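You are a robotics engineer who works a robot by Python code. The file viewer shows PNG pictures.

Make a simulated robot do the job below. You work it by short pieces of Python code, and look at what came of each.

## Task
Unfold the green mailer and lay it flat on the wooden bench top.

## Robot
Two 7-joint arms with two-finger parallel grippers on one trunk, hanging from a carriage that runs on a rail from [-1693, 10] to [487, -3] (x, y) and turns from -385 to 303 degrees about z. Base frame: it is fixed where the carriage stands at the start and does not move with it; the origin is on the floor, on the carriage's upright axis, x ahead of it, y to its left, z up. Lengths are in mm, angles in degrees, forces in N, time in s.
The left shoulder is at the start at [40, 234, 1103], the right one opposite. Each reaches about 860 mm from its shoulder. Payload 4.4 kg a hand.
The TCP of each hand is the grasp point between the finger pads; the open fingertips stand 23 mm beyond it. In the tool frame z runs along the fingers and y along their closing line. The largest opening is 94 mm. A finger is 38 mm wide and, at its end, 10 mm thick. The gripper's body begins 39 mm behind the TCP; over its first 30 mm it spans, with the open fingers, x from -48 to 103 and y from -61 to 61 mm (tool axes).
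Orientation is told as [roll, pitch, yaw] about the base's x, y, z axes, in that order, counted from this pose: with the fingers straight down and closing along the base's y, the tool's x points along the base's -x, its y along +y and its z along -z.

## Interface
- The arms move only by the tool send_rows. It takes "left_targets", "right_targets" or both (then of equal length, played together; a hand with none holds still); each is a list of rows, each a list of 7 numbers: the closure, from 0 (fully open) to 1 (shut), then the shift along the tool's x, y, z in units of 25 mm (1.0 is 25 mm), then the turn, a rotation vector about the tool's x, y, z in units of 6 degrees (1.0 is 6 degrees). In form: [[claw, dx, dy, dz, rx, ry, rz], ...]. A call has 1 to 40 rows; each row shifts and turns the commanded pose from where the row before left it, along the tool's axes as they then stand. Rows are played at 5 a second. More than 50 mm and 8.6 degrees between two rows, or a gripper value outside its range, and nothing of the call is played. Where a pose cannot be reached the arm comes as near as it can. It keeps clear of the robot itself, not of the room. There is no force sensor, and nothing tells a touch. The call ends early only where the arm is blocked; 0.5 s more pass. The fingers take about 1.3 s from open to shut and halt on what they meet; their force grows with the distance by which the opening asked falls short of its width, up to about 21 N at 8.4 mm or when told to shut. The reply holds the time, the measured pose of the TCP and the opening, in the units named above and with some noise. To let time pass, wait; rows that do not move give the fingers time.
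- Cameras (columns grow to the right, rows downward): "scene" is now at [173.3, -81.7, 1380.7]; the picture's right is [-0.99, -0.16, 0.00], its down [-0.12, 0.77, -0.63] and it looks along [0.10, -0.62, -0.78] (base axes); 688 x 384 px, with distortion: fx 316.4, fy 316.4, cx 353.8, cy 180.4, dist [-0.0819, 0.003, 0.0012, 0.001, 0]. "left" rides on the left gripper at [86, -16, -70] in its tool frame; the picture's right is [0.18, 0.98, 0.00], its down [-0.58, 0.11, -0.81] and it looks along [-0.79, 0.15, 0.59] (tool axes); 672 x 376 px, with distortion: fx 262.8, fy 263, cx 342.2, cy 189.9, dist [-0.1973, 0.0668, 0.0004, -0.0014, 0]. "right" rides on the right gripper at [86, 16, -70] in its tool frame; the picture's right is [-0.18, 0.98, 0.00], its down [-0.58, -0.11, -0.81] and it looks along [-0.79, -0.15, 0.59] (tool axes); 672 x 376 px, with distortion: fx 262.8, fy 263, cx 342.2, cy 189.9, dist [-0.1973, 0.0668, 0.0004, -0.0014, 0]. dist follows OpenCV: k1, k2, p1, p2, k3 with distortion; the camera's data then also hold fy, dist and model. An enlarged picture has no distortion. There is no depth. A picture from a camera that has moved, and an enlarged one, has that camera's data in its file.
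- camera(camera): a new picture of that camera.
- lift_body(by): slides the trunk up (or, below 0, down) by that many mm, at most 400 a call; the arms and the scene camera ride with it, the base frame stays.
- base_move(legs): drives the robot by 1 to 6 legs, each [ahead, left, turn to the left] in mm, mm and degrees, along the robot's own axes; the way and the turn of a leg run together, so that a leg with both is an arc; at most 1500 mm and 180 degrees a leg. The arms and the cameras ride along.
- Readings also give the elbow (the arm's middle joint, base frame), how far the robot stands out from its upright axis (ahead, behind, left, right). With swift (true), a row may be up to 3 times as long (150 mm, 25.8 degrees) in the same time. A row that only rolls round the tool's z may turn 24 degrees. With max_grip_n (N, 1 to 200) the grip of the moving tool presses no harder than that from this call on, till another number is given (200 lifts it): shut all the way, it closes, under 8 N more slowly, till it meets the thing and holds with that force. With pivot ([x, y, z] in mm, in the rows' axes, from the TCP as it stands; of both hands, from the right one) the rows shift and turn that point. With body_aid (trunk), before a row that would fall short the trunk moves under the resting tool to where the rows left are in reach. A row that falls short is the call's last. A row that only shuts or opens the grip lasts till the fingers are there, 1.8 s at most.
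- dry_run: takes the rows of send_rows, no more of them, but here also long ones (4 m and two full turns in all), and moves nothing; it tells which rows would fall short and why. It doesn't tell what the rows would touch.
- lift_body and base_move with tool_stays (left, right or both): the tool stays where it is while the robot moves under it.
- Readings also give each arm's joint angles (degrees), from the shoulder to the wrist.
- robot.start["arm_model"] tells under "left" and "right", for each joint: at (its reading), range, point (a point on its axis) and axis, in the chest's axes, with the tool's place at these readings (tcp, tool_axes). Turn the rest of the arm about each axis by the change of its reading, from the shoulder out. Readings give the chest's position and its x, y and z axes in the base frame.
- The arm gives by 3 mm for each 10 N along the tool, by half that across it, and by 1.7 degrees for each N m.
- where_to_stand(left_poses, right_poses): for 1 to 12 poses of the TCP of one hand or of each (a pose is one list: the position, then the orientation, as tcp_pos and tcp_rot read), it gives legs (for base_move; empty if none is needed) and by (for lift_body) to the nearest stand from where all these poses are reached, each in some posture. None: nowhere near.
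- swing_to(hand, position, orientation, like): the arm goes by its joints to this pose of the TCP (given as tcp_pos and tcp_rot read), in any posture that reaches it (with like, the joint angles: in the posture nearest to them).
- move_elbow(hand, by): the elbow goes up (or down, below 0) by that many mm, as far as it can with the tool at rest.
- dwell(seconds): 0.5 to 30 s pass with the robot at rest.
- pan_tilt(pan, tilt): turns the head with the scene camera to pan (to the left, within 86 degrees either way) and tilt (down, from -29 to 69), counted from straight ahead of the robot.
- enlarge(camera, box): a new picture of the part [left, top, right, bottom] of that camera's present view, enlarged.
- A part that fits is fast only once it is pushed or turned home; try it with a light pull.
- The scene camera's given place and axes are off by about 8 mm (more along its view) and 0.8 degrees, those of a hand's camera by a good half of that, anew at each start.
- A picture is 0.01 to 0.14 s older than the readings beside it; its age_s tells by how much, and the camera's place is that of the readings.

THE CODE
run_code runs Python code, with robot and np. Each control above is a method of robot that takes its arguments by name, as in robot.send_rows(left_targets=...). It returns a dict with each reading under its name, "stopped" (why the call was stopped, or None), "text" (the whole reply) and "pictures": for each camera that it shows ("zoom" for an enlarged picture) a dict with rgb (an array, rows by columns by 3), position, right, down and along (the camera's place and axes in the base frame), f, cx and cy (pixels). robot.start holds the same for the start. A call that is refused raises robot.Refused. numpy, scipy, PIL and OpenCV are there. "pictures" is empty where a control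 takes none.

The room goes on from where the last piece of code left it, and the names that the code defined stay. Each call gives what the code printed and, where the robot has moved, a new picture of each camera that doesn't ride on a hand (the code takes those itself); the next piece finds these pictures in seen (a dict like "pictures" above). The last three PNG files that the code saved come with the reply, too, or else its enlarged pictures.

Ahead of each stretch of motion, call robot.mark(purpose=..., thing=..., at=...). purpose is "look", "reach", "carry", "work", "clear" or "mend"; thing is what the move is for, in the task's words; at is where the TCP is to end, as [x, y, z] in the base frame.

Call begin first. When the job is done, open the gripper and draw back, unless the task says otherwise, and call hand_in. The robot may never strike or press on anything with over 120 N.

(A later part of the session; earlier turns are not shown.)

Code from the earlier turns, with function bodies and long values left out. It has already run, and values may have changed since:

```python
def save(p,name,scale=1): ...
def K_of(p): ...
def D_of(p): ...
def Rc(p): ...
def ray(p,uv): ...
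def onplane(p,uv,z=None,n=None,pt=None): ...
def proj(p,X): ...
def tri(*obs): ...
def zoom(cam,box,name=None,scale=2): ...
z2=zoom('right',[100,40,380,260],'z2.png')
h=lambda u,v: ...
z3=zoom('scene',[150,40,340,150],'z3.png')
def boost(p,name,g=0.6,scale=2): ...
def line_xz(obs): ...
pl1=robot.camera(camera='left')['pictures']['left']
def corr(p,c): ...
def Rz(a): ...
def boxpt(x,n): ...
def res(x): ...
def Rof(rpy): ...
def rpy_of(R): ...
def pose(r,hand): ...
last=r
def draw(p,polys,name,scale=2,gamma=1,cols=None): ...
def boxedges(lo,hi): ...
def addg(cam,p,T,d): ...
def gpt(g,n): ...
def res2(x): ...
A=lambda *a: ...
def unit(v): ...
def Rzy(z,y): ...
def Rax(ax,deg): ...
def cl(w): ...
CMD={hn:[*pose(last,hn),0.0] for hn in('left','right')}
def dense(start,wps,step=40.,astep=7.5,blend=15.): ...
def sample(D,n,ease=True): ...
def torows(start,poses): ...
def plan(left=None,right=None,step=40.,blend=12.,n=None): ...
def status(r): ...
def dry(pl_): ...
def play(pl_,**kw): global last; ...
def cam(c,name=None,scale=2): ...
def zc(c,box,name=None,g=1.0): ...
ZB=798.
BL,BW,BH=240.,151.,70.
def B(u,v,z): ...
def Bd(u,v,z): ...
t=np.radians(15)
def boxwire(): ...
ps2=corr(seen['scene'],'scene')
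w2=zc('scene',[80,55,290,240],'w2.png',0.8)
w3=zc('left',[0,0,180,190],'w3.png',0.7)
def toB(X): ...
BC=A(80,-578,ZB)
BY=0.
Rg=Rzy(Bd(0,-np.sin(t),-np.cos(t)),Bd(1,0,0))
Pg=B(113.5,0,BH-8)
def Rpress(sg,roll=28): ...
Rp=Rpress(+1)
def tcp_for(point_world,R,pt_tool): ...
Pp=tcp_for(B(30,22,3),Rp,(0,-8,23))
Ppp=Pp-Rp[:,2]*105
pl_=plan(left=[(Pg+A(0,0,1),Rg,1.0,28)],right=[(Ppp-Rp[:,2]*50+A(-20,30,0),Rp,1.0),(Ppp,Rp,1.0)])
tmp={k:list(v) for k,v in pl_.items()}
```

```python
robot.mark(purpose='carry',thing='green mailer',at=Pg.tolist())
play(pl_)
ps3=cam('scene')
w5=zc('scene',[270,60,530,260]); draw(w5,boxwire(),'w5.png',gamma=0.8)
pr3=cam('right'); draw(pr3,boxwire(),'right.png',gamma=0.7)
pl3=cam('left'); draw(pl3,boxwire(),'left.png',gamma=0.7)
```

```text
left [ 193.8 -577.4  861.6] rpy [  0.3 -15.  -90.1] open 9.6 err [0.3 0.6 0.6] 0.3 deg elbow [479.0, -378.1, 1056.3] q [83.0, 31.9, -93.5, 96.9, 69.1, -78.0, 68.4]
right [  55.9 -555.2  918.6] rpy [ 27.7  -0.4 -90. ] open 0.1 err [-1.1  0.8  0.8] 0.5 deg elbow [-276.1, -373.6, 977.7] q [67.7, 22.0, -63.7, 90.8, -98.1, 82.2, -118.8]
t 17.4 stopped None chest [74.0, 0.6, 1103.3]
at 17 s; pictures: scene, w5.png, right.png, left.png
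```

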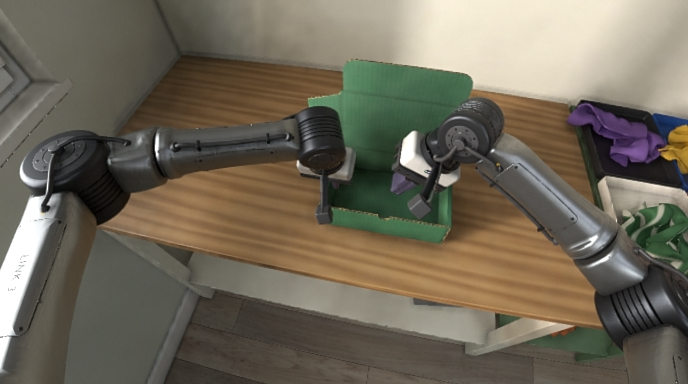

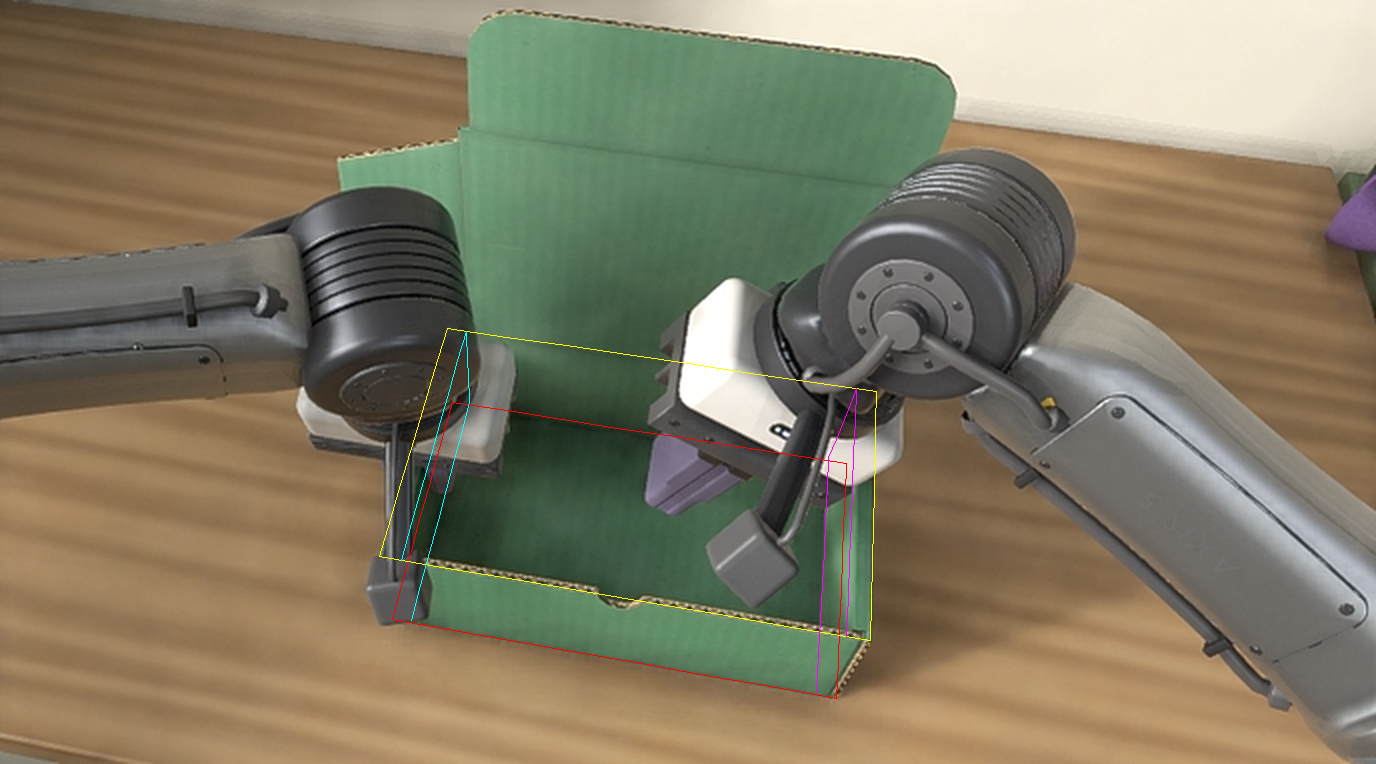

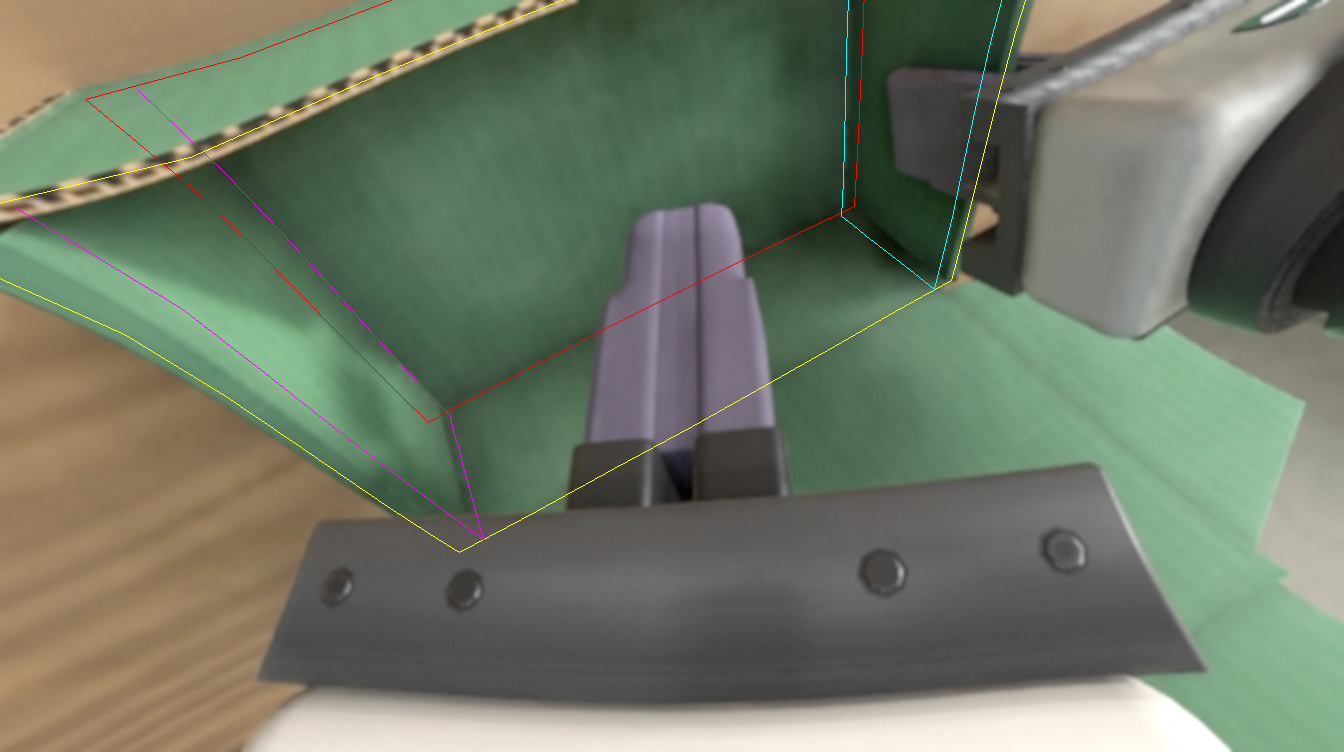

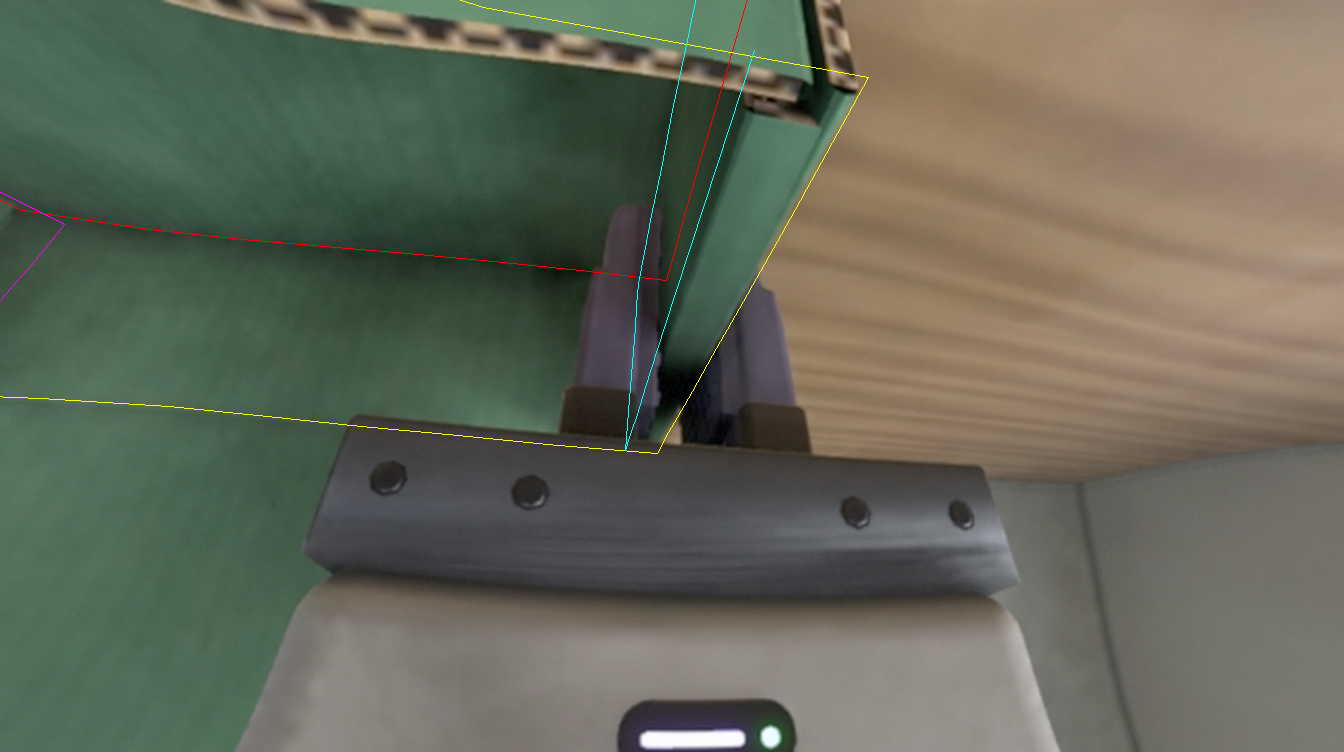

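```python
Pp1=Pp+A(0,0,-4)
robot.mark(purpose='reach',thing='green mailer, floor',at=Pp1.tolist())
play(plan(right=[(Pp-Rp[:,2]*15,Rp,1.0,32),(Pp1,Rp,1.0,10)],blend=3))
P,R=pose(last,'right'); print('tip',P+R@A(0,-8,23))
pr4=cam('right'); boost(pr4,'right.png',0.6)
w6=zc('right',[330,0,600,190],'w6.png',0.55)
```

```text
left [ 195.7 -577.3  861.9] rpy [  0.4 -15.1 -90.1] open 9.6 err [2.2 0.7 0.9] 0.4 deg elbow [477.6, -375.4, 1058.3] q [82.9, 32.0, -93.6, 97.0, 69.0, -78.0, 68.4]
right [ 103.3 -558.4  826.5] rpy [ 28.1  -0.4 -90.1] open 0.1 err [-3.  -2.4  5.4] 0.4 deg elbow [-237.9, -365.8, 937.9] q [61.7, 15.9, -68.7, 83.0, -104.6, 73.8, -121.8]
t 19.1 stopped None chest [73.7, 0.3, 1103.5]
tip [ 107.1 -558.6  802.4]
at 19 s; pictures: scene, right.png, w6.png
```

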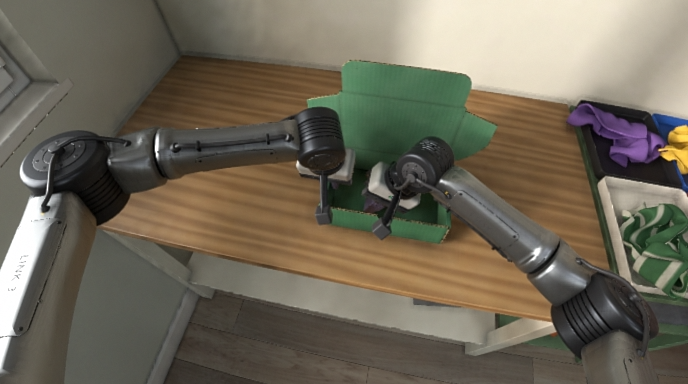

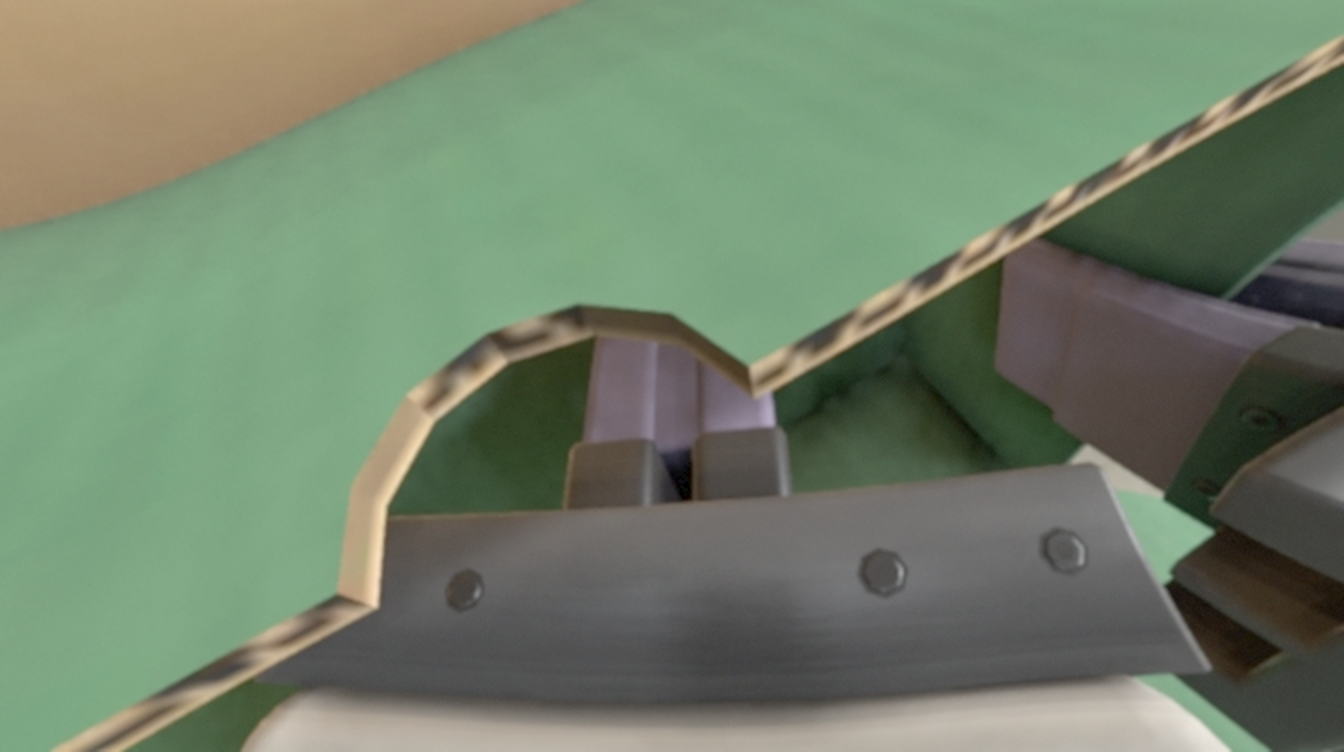

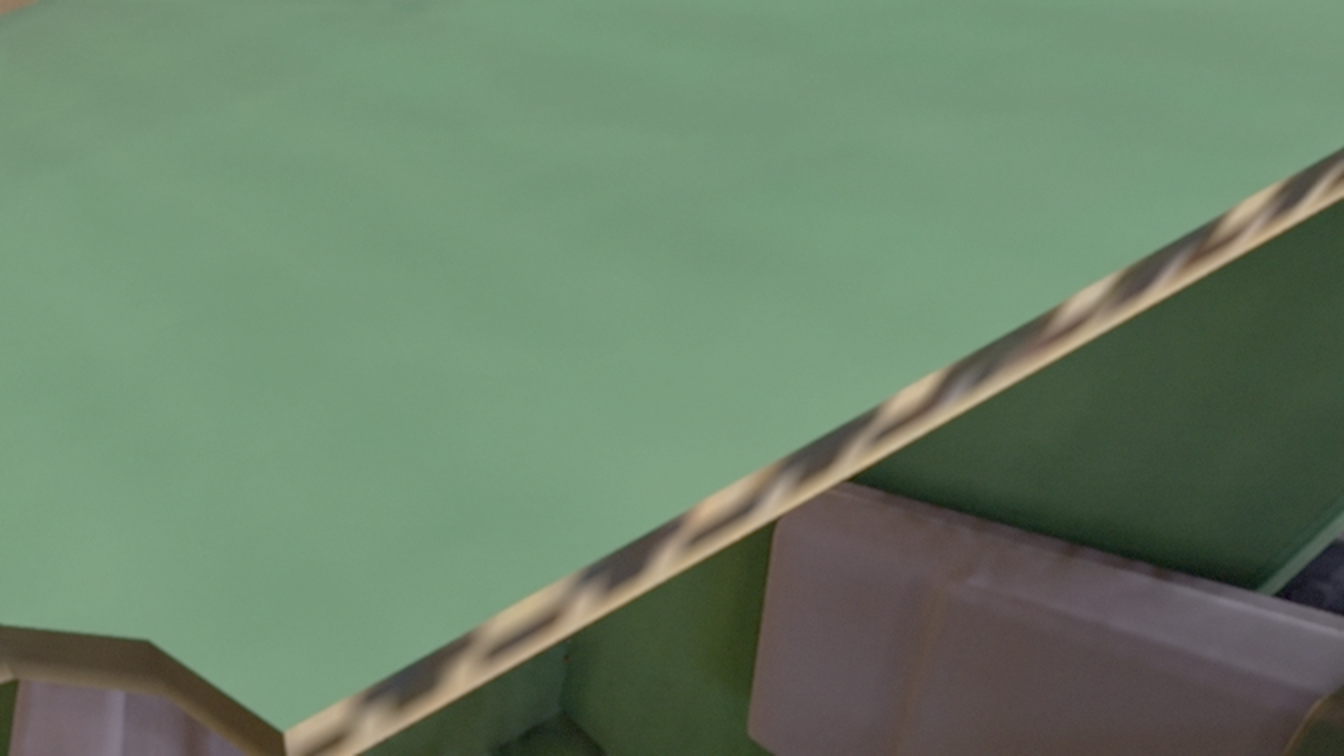

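```python
ZB=799.;BC=A(80,-578,ZB)
a0=zc('left',[270,0,480,200],'a0.png',0.6)
P0=CMD['left'][0].copy()
robot.mark(purpose='work',thing='green mailer, left inner wall',at=(P0+A(0,0,14)).tolist())
play(plan(left=[(P0+A(0,0,14),Rg,1.0,3)]))
a1=zc('left',[270,0,480,200],'a1.png',0.6)
a2=zc('scene',[290,130,470,250],'a2.png',0.7)
```

```text
left [ 194.2 -577.5  871.8] rpy [  0.9 -14.9 -90.2] open 9.7 err [ 0.7  0.5 -3.2] 0.9 deg elbow [476.3, -376.1, 1064.3] q [83.7, 31.8, -93.1, 97.2, 69.5, -79.3, 68.5]
right [ 103.2 -558.1  832.4] rpy [ 28.4  -0.6 -90.2] open 0.1 err [-3.1 -2.1 11.3] 0.7 deg elbow [-239.9, -369.6, 941.0] q [62.0, 15.9, -68.5, 83.3, -104.4, 73.9, -121.6]
t 21.2 stopped None chest [73.8, 0.3, 1103.3]
at 21 s; pictures: scene, a0.png, a1.png, a2.png
```

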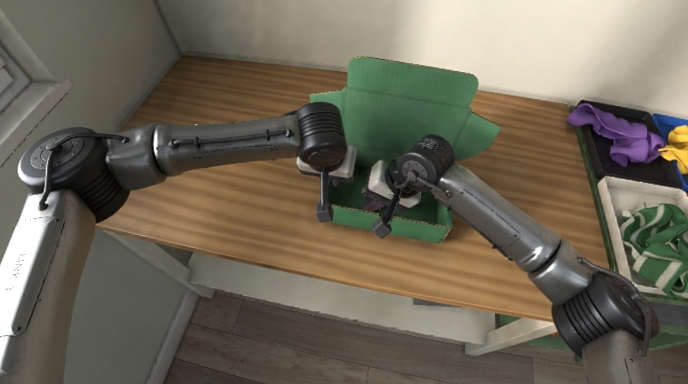

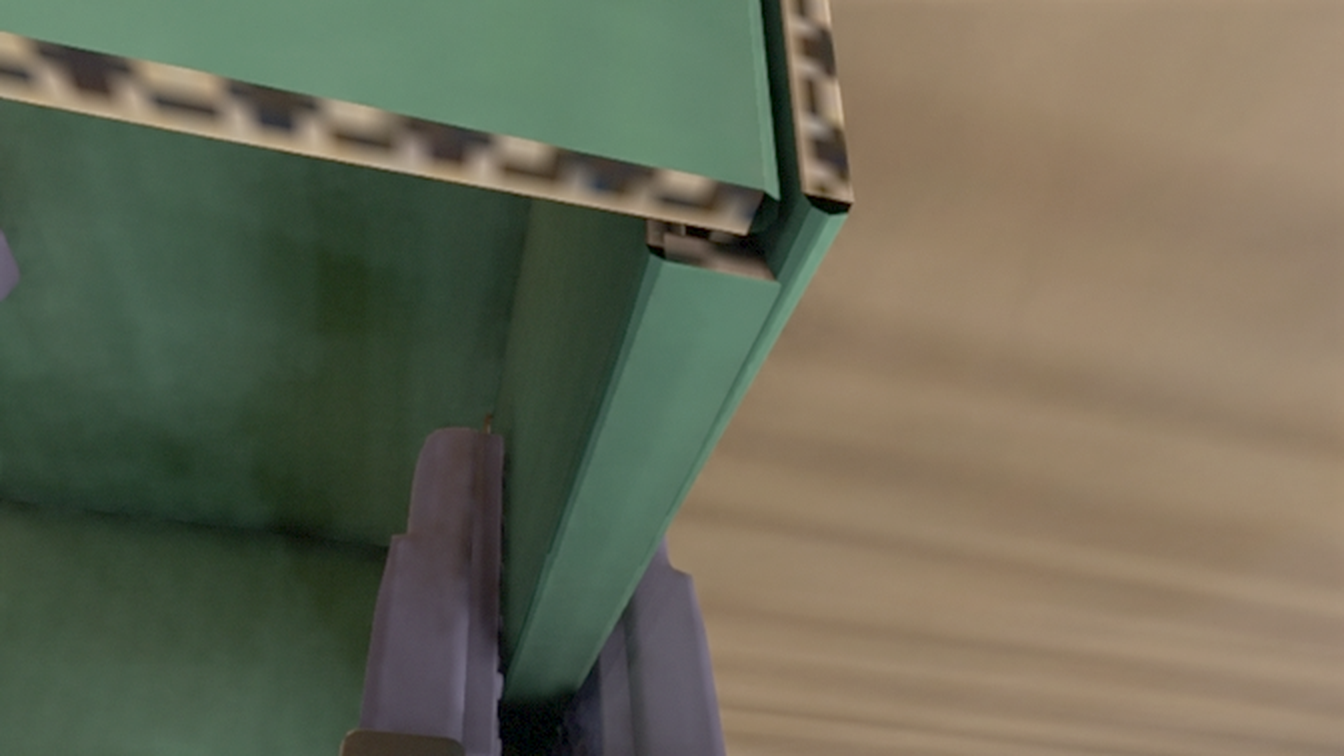

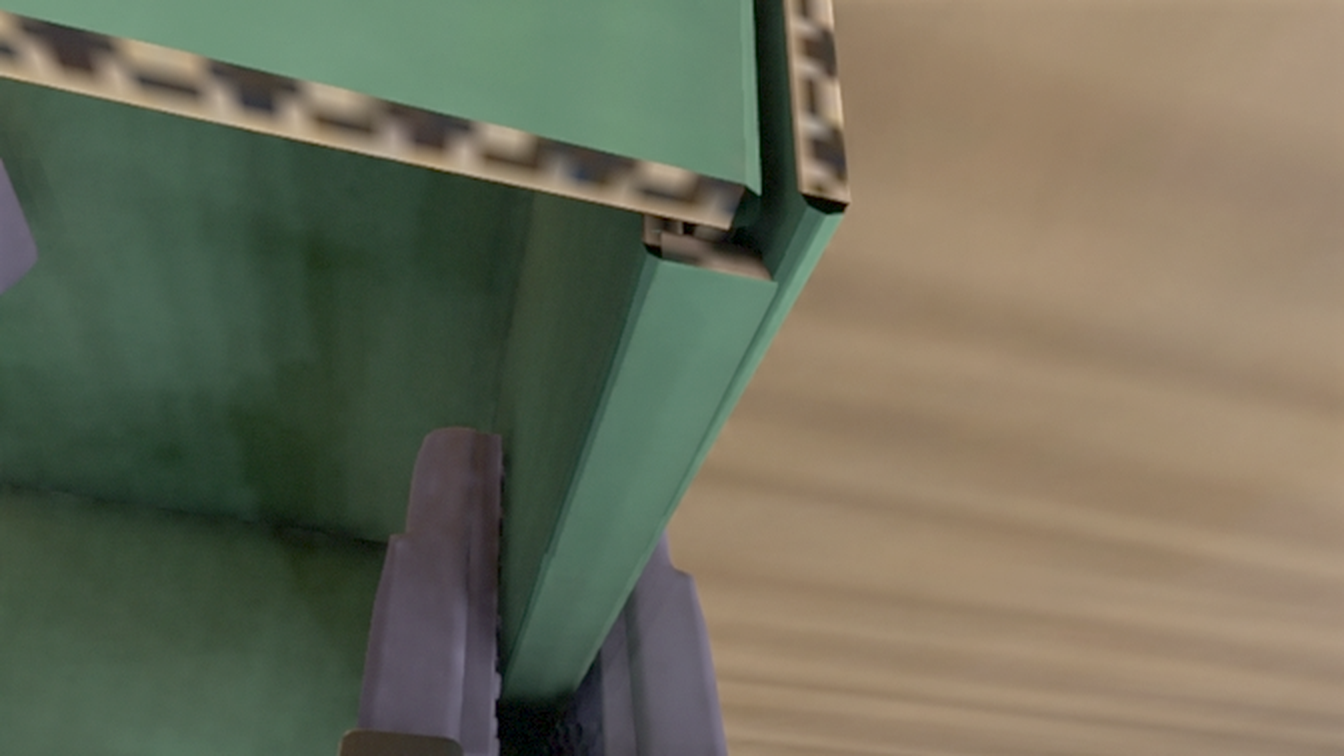

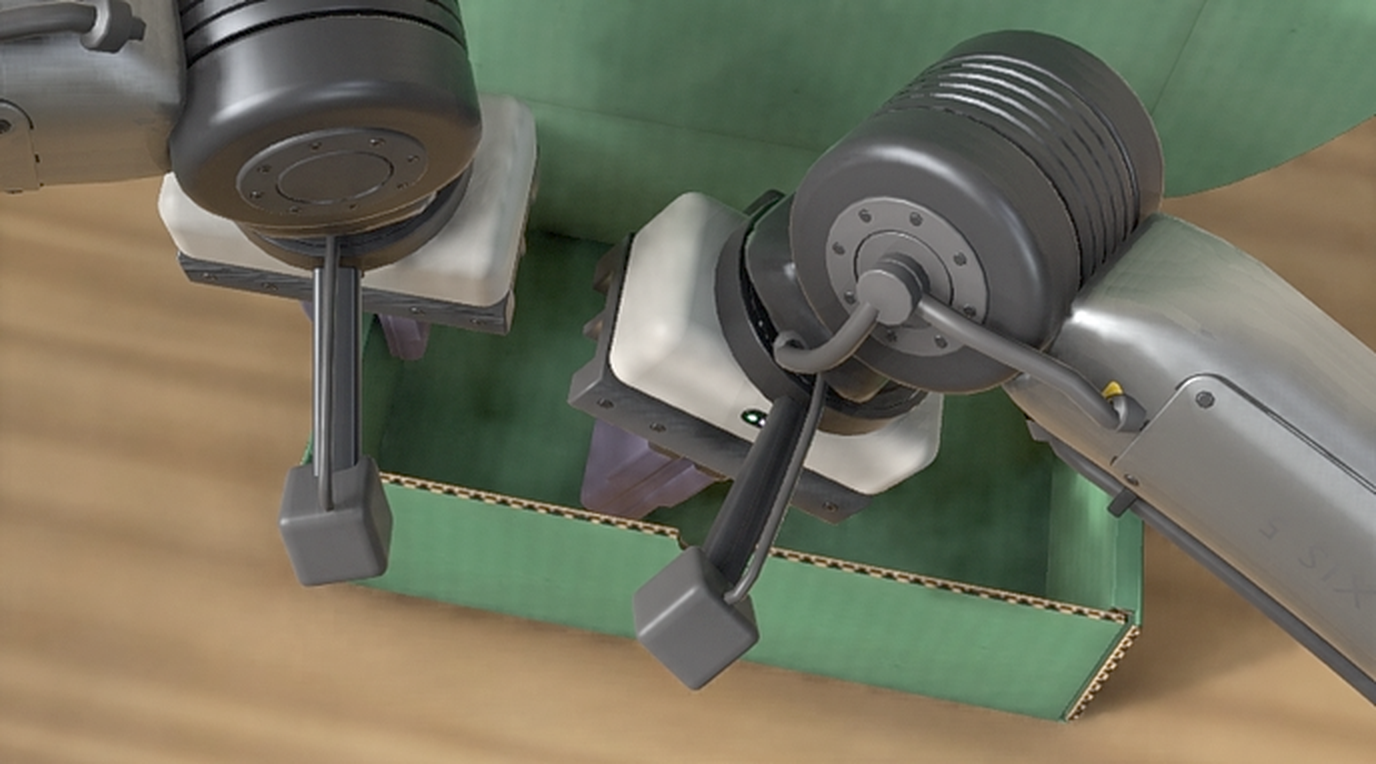

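```python
play(plan(left=[(CMD['left'][0]+A(0,0,3),Rg,1.0,3)],right=[(CMD['right'][0]+A(-1,0,-8),Rp,1.0,2.5)]))
a1=zc('left',[270,0,480,200],'a1.png',0.6)
a2=zc('scene',[290,130,470,250],'a2.png',0.7)
```

```text
left [ 194.  -576.5  872.9] rpy [  0.4 -15.1 -90.2] open 9.7 err [ 0.5  1.5 -5.1] 0.4 deg elbow [477.9, -374.4, 1063.3] q [83.7, 32.2, -92.9, 97.4, 69.7, -79.0, 68.2]
right [ 103.8 -558.6  826.1] rpy [ 28.7  -0.6 -90.1] open 0.1 err [-1.5 -2.6 13. ] 0.9 deg elbow [-234.5, -367.0, 934.8] q [61.6, 16.0, -68.6, 83.0, -104.6, 73.3, -122.0]
t 22.5 stopped None chest [73.9, 0.2, 1103.3]
at 23 s; pictures: scene, a1.png, a2.png
```

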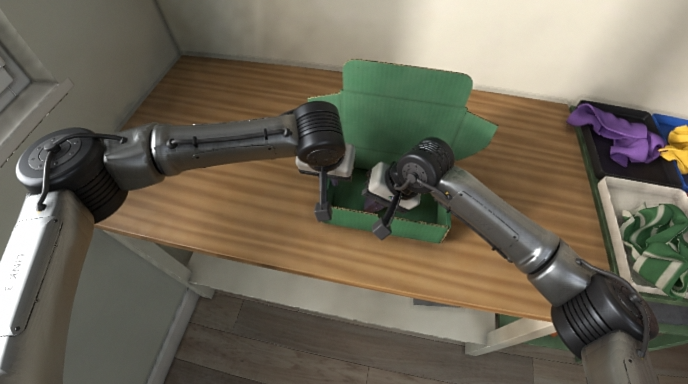

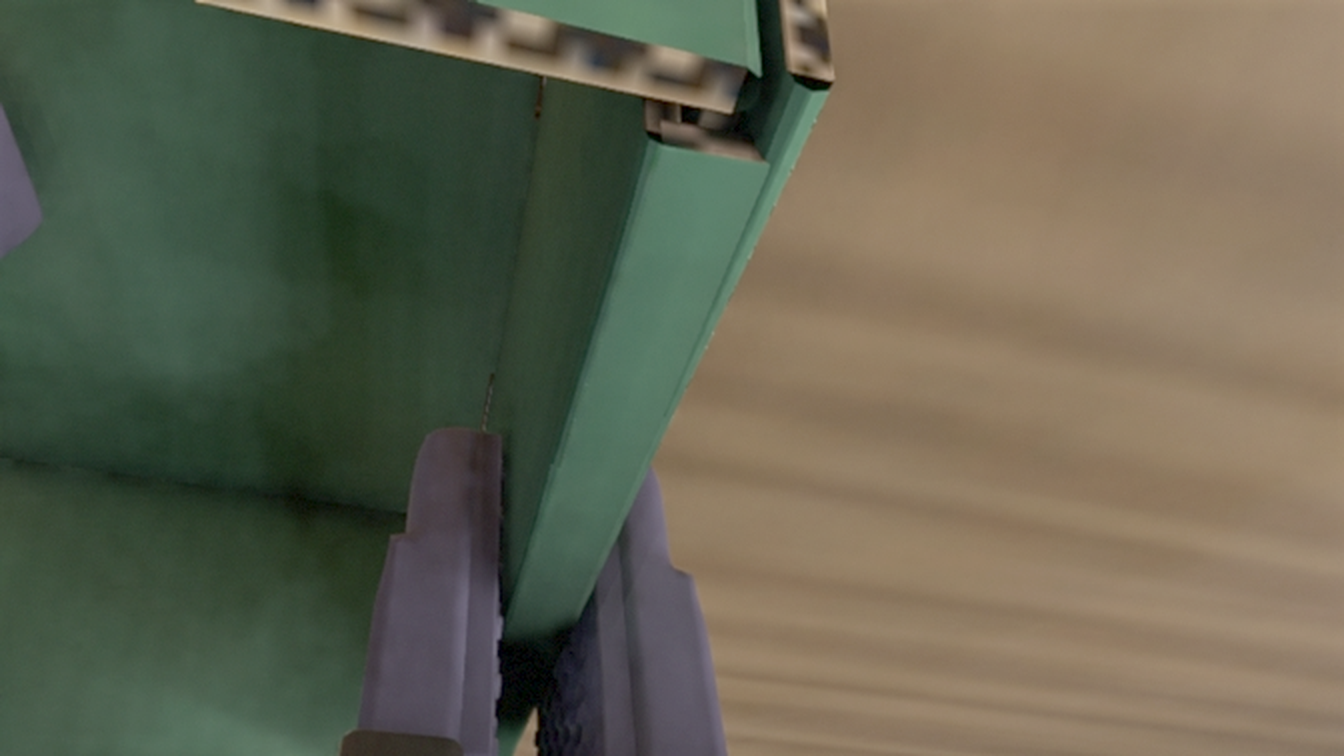

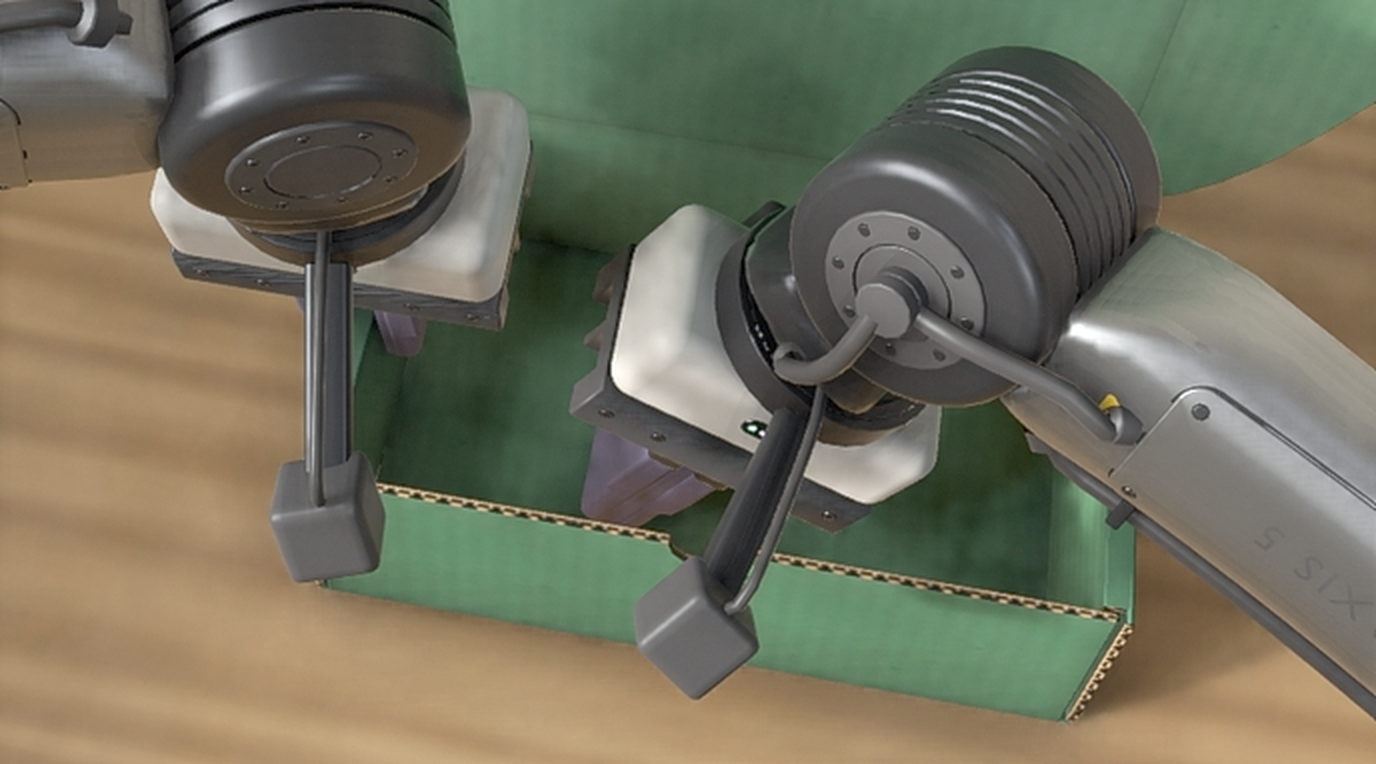

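```python
b1=zc('left',[300,60,360,110],'b1.png',0.55)
b2=zc('left',[320,0,430,62],'b2.png',0.55)
b3=zc('right',[380,110,520,230],'b3.png',0.45)
```

```text
at 23 s; pictures: b1.png, b2.png, b3.png
```

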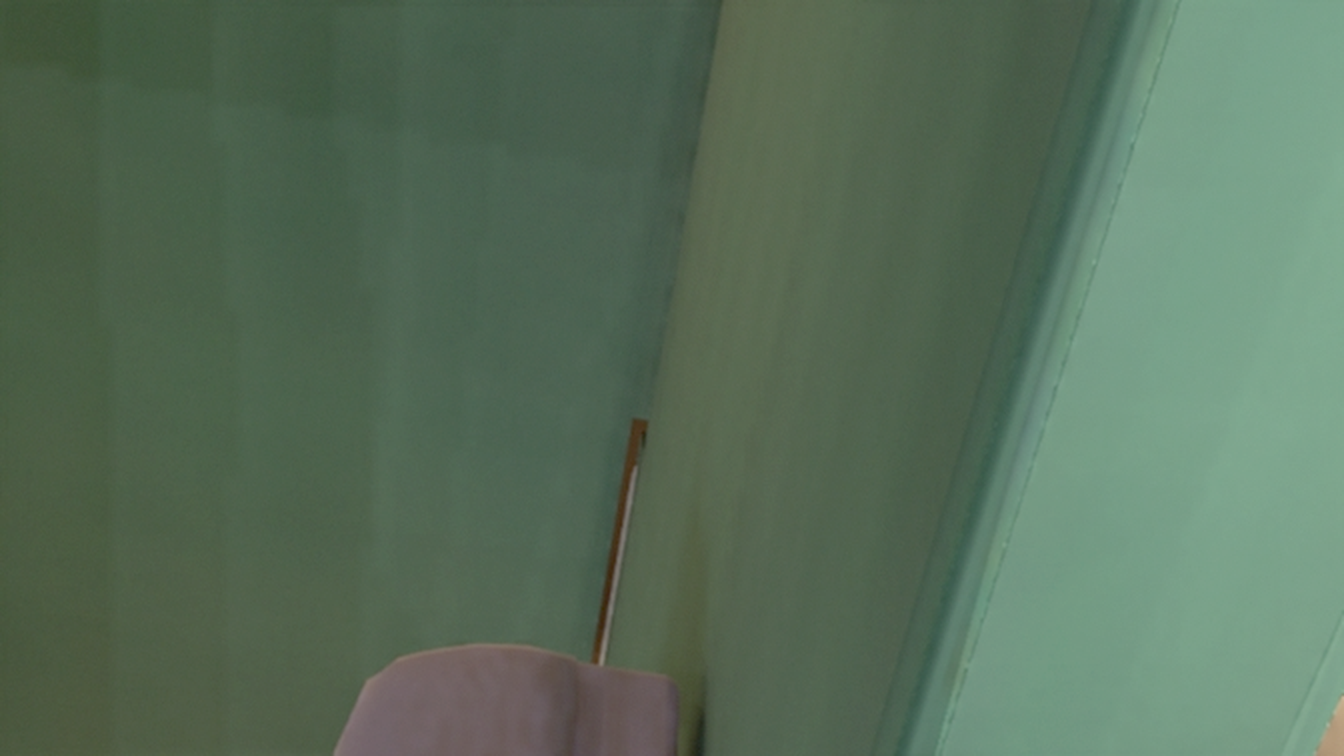

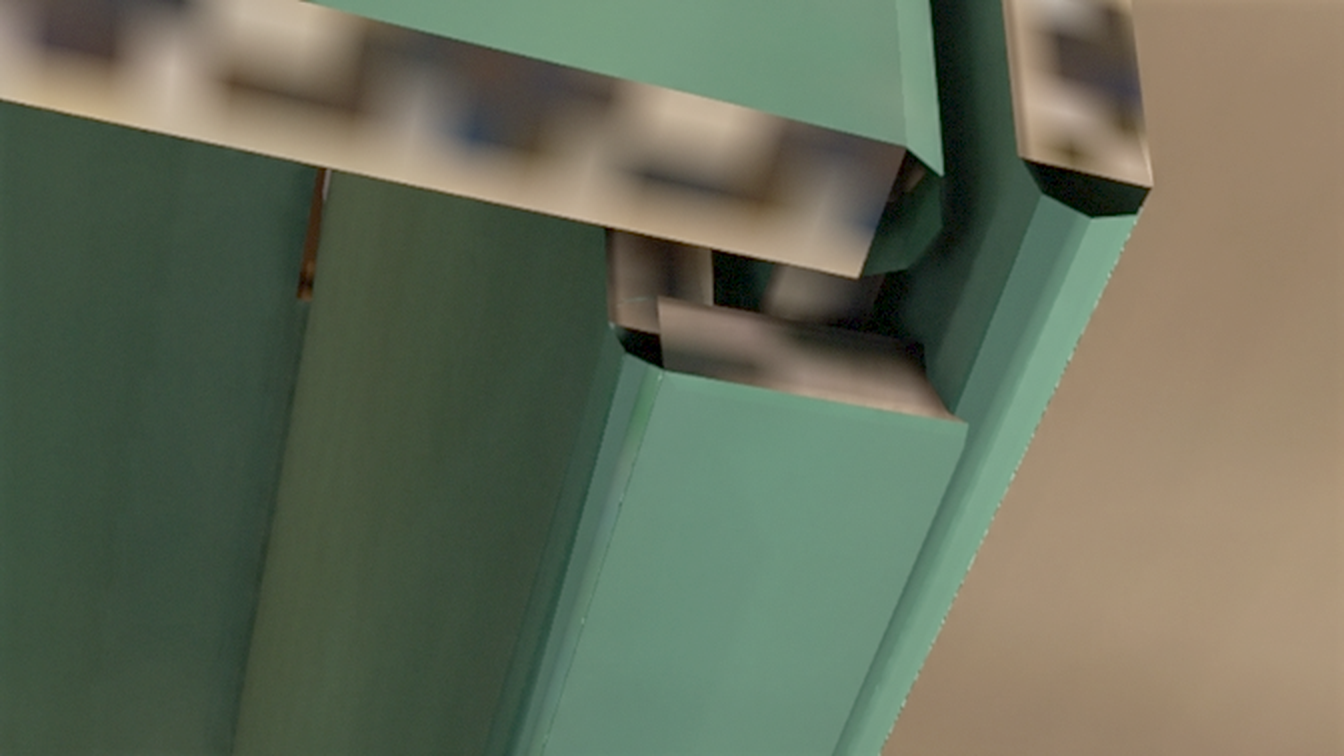

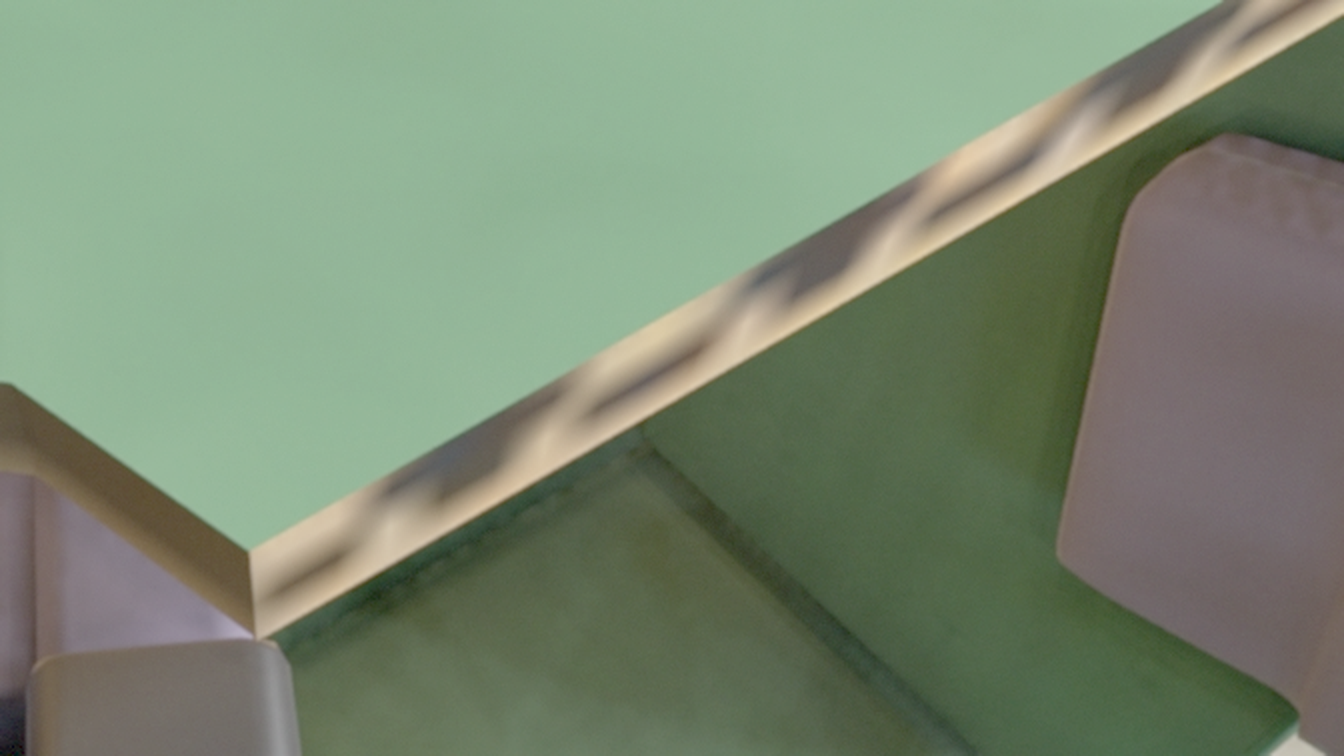

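```python
PLc=CMD['left'][0].copy(); PRc=CMD['right'][0].copy()
robot.mark(purpose='work',thing='green mailer, left inner wall',at=(PLc+A(0,0,13)).tolist())
Ls=[(PLc+A(0,0,d),Rg,1.0) for d in (0,0,2,4.5,7,10,13)]
Rs=[(PRc+A(0,0,-d),Rp,1.0) for d in (2,4,6,7.5,8,8,8)]
play({'left':Ls,'right':Rs},max_grip_n=200)
a1=zc('left',[270,0,480,200],'a1.png',0.6)
a2=zc('scene',[290,130,470,250],'a2.png',0.7)
```

```text
left [ 194.3 -577.9  879.6] rpy [  0.6 -14.9 -90.4] open 9.5 err [  0.8   0.1 -11.4] 0.6 deg elbow [479.6, -377.6, 1065.1] q [84.1, 32.2, -92.5, 97.5, 70.2, -79.8, 67.9]
right [ 102.6 -558.2  827.5] rpy [ 29.2  -0.5 -90.1] open 0.1 err [-2.7 -2.2 22.4] 1.3 deg elbow [-234.5, -367.0, 934.8] q [61.5, 15.9, -68.4, 82.9, -104.0, 73.1, -122.4]
t 24.4 stopped None chest [74.1, -0.5, 1102.3]
at 24 s; pictures: scene, a1.png, a2.png
```

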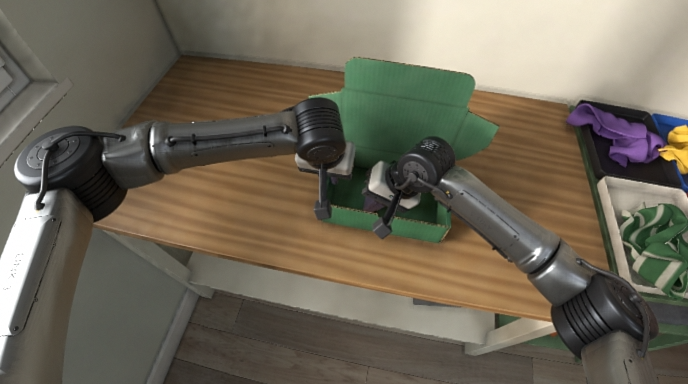

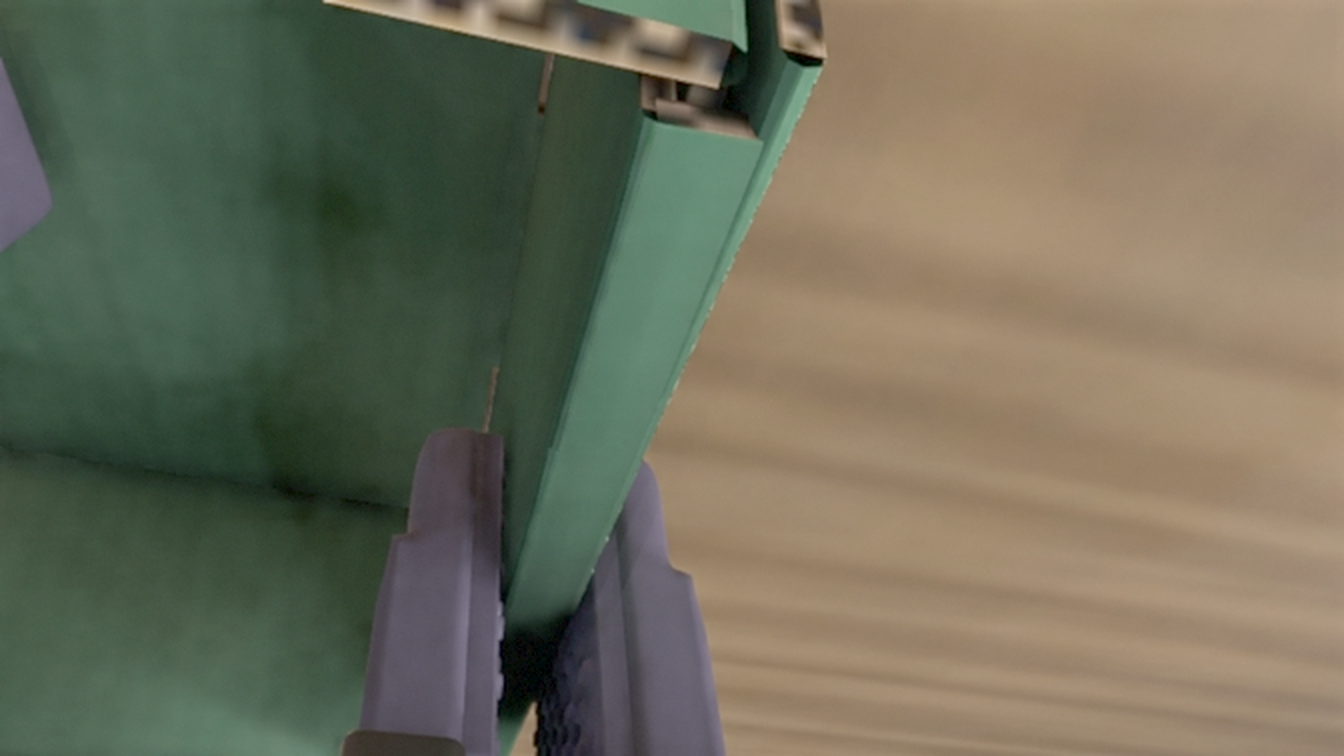

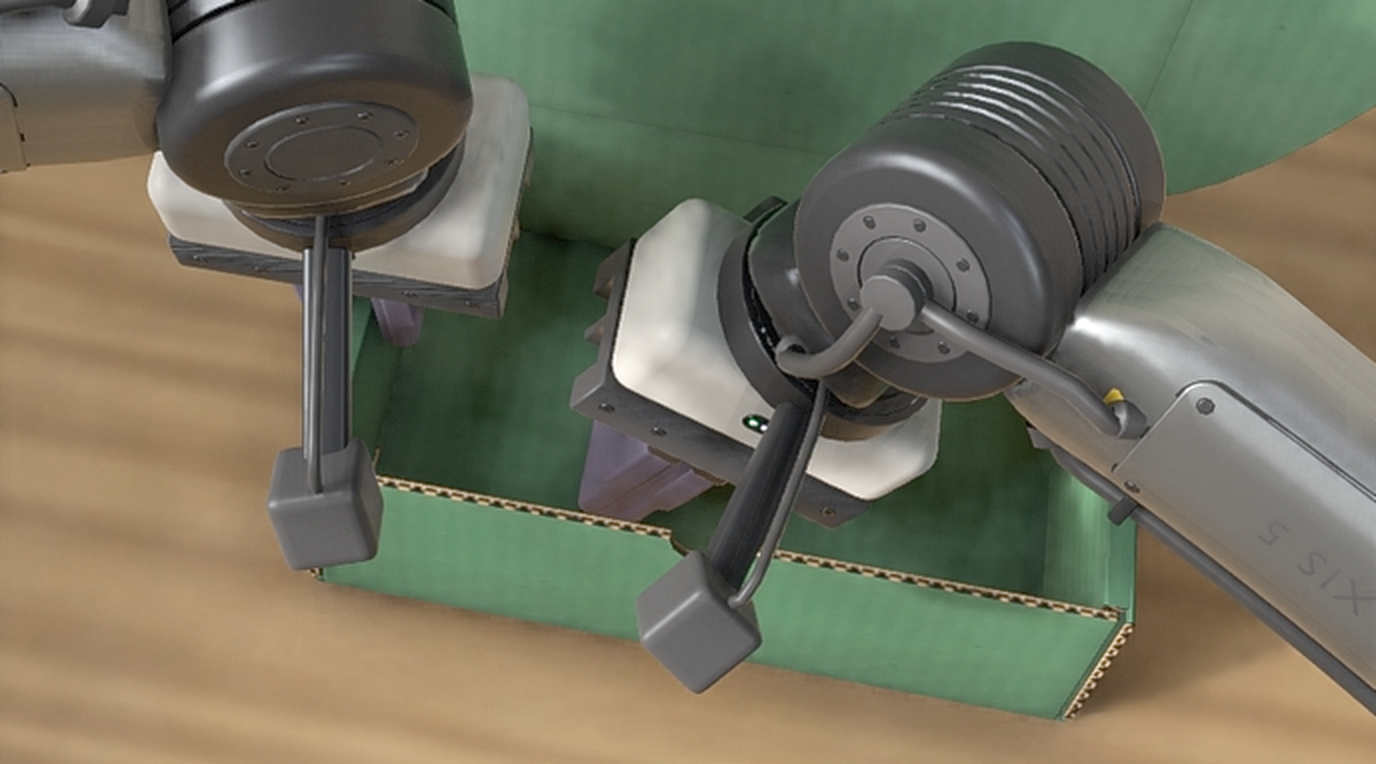

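```python
c1=zc('left',[300,60,360,110],'c1.png',0.55)
c2=zc('left',[320,0,430,62],'c2.png',0.55)
c3=zc('right',[380,110,520,230],'c3.png',0.45)
```

```text
at 24 s; pictures: c1.png, c2.png, c3.png
```

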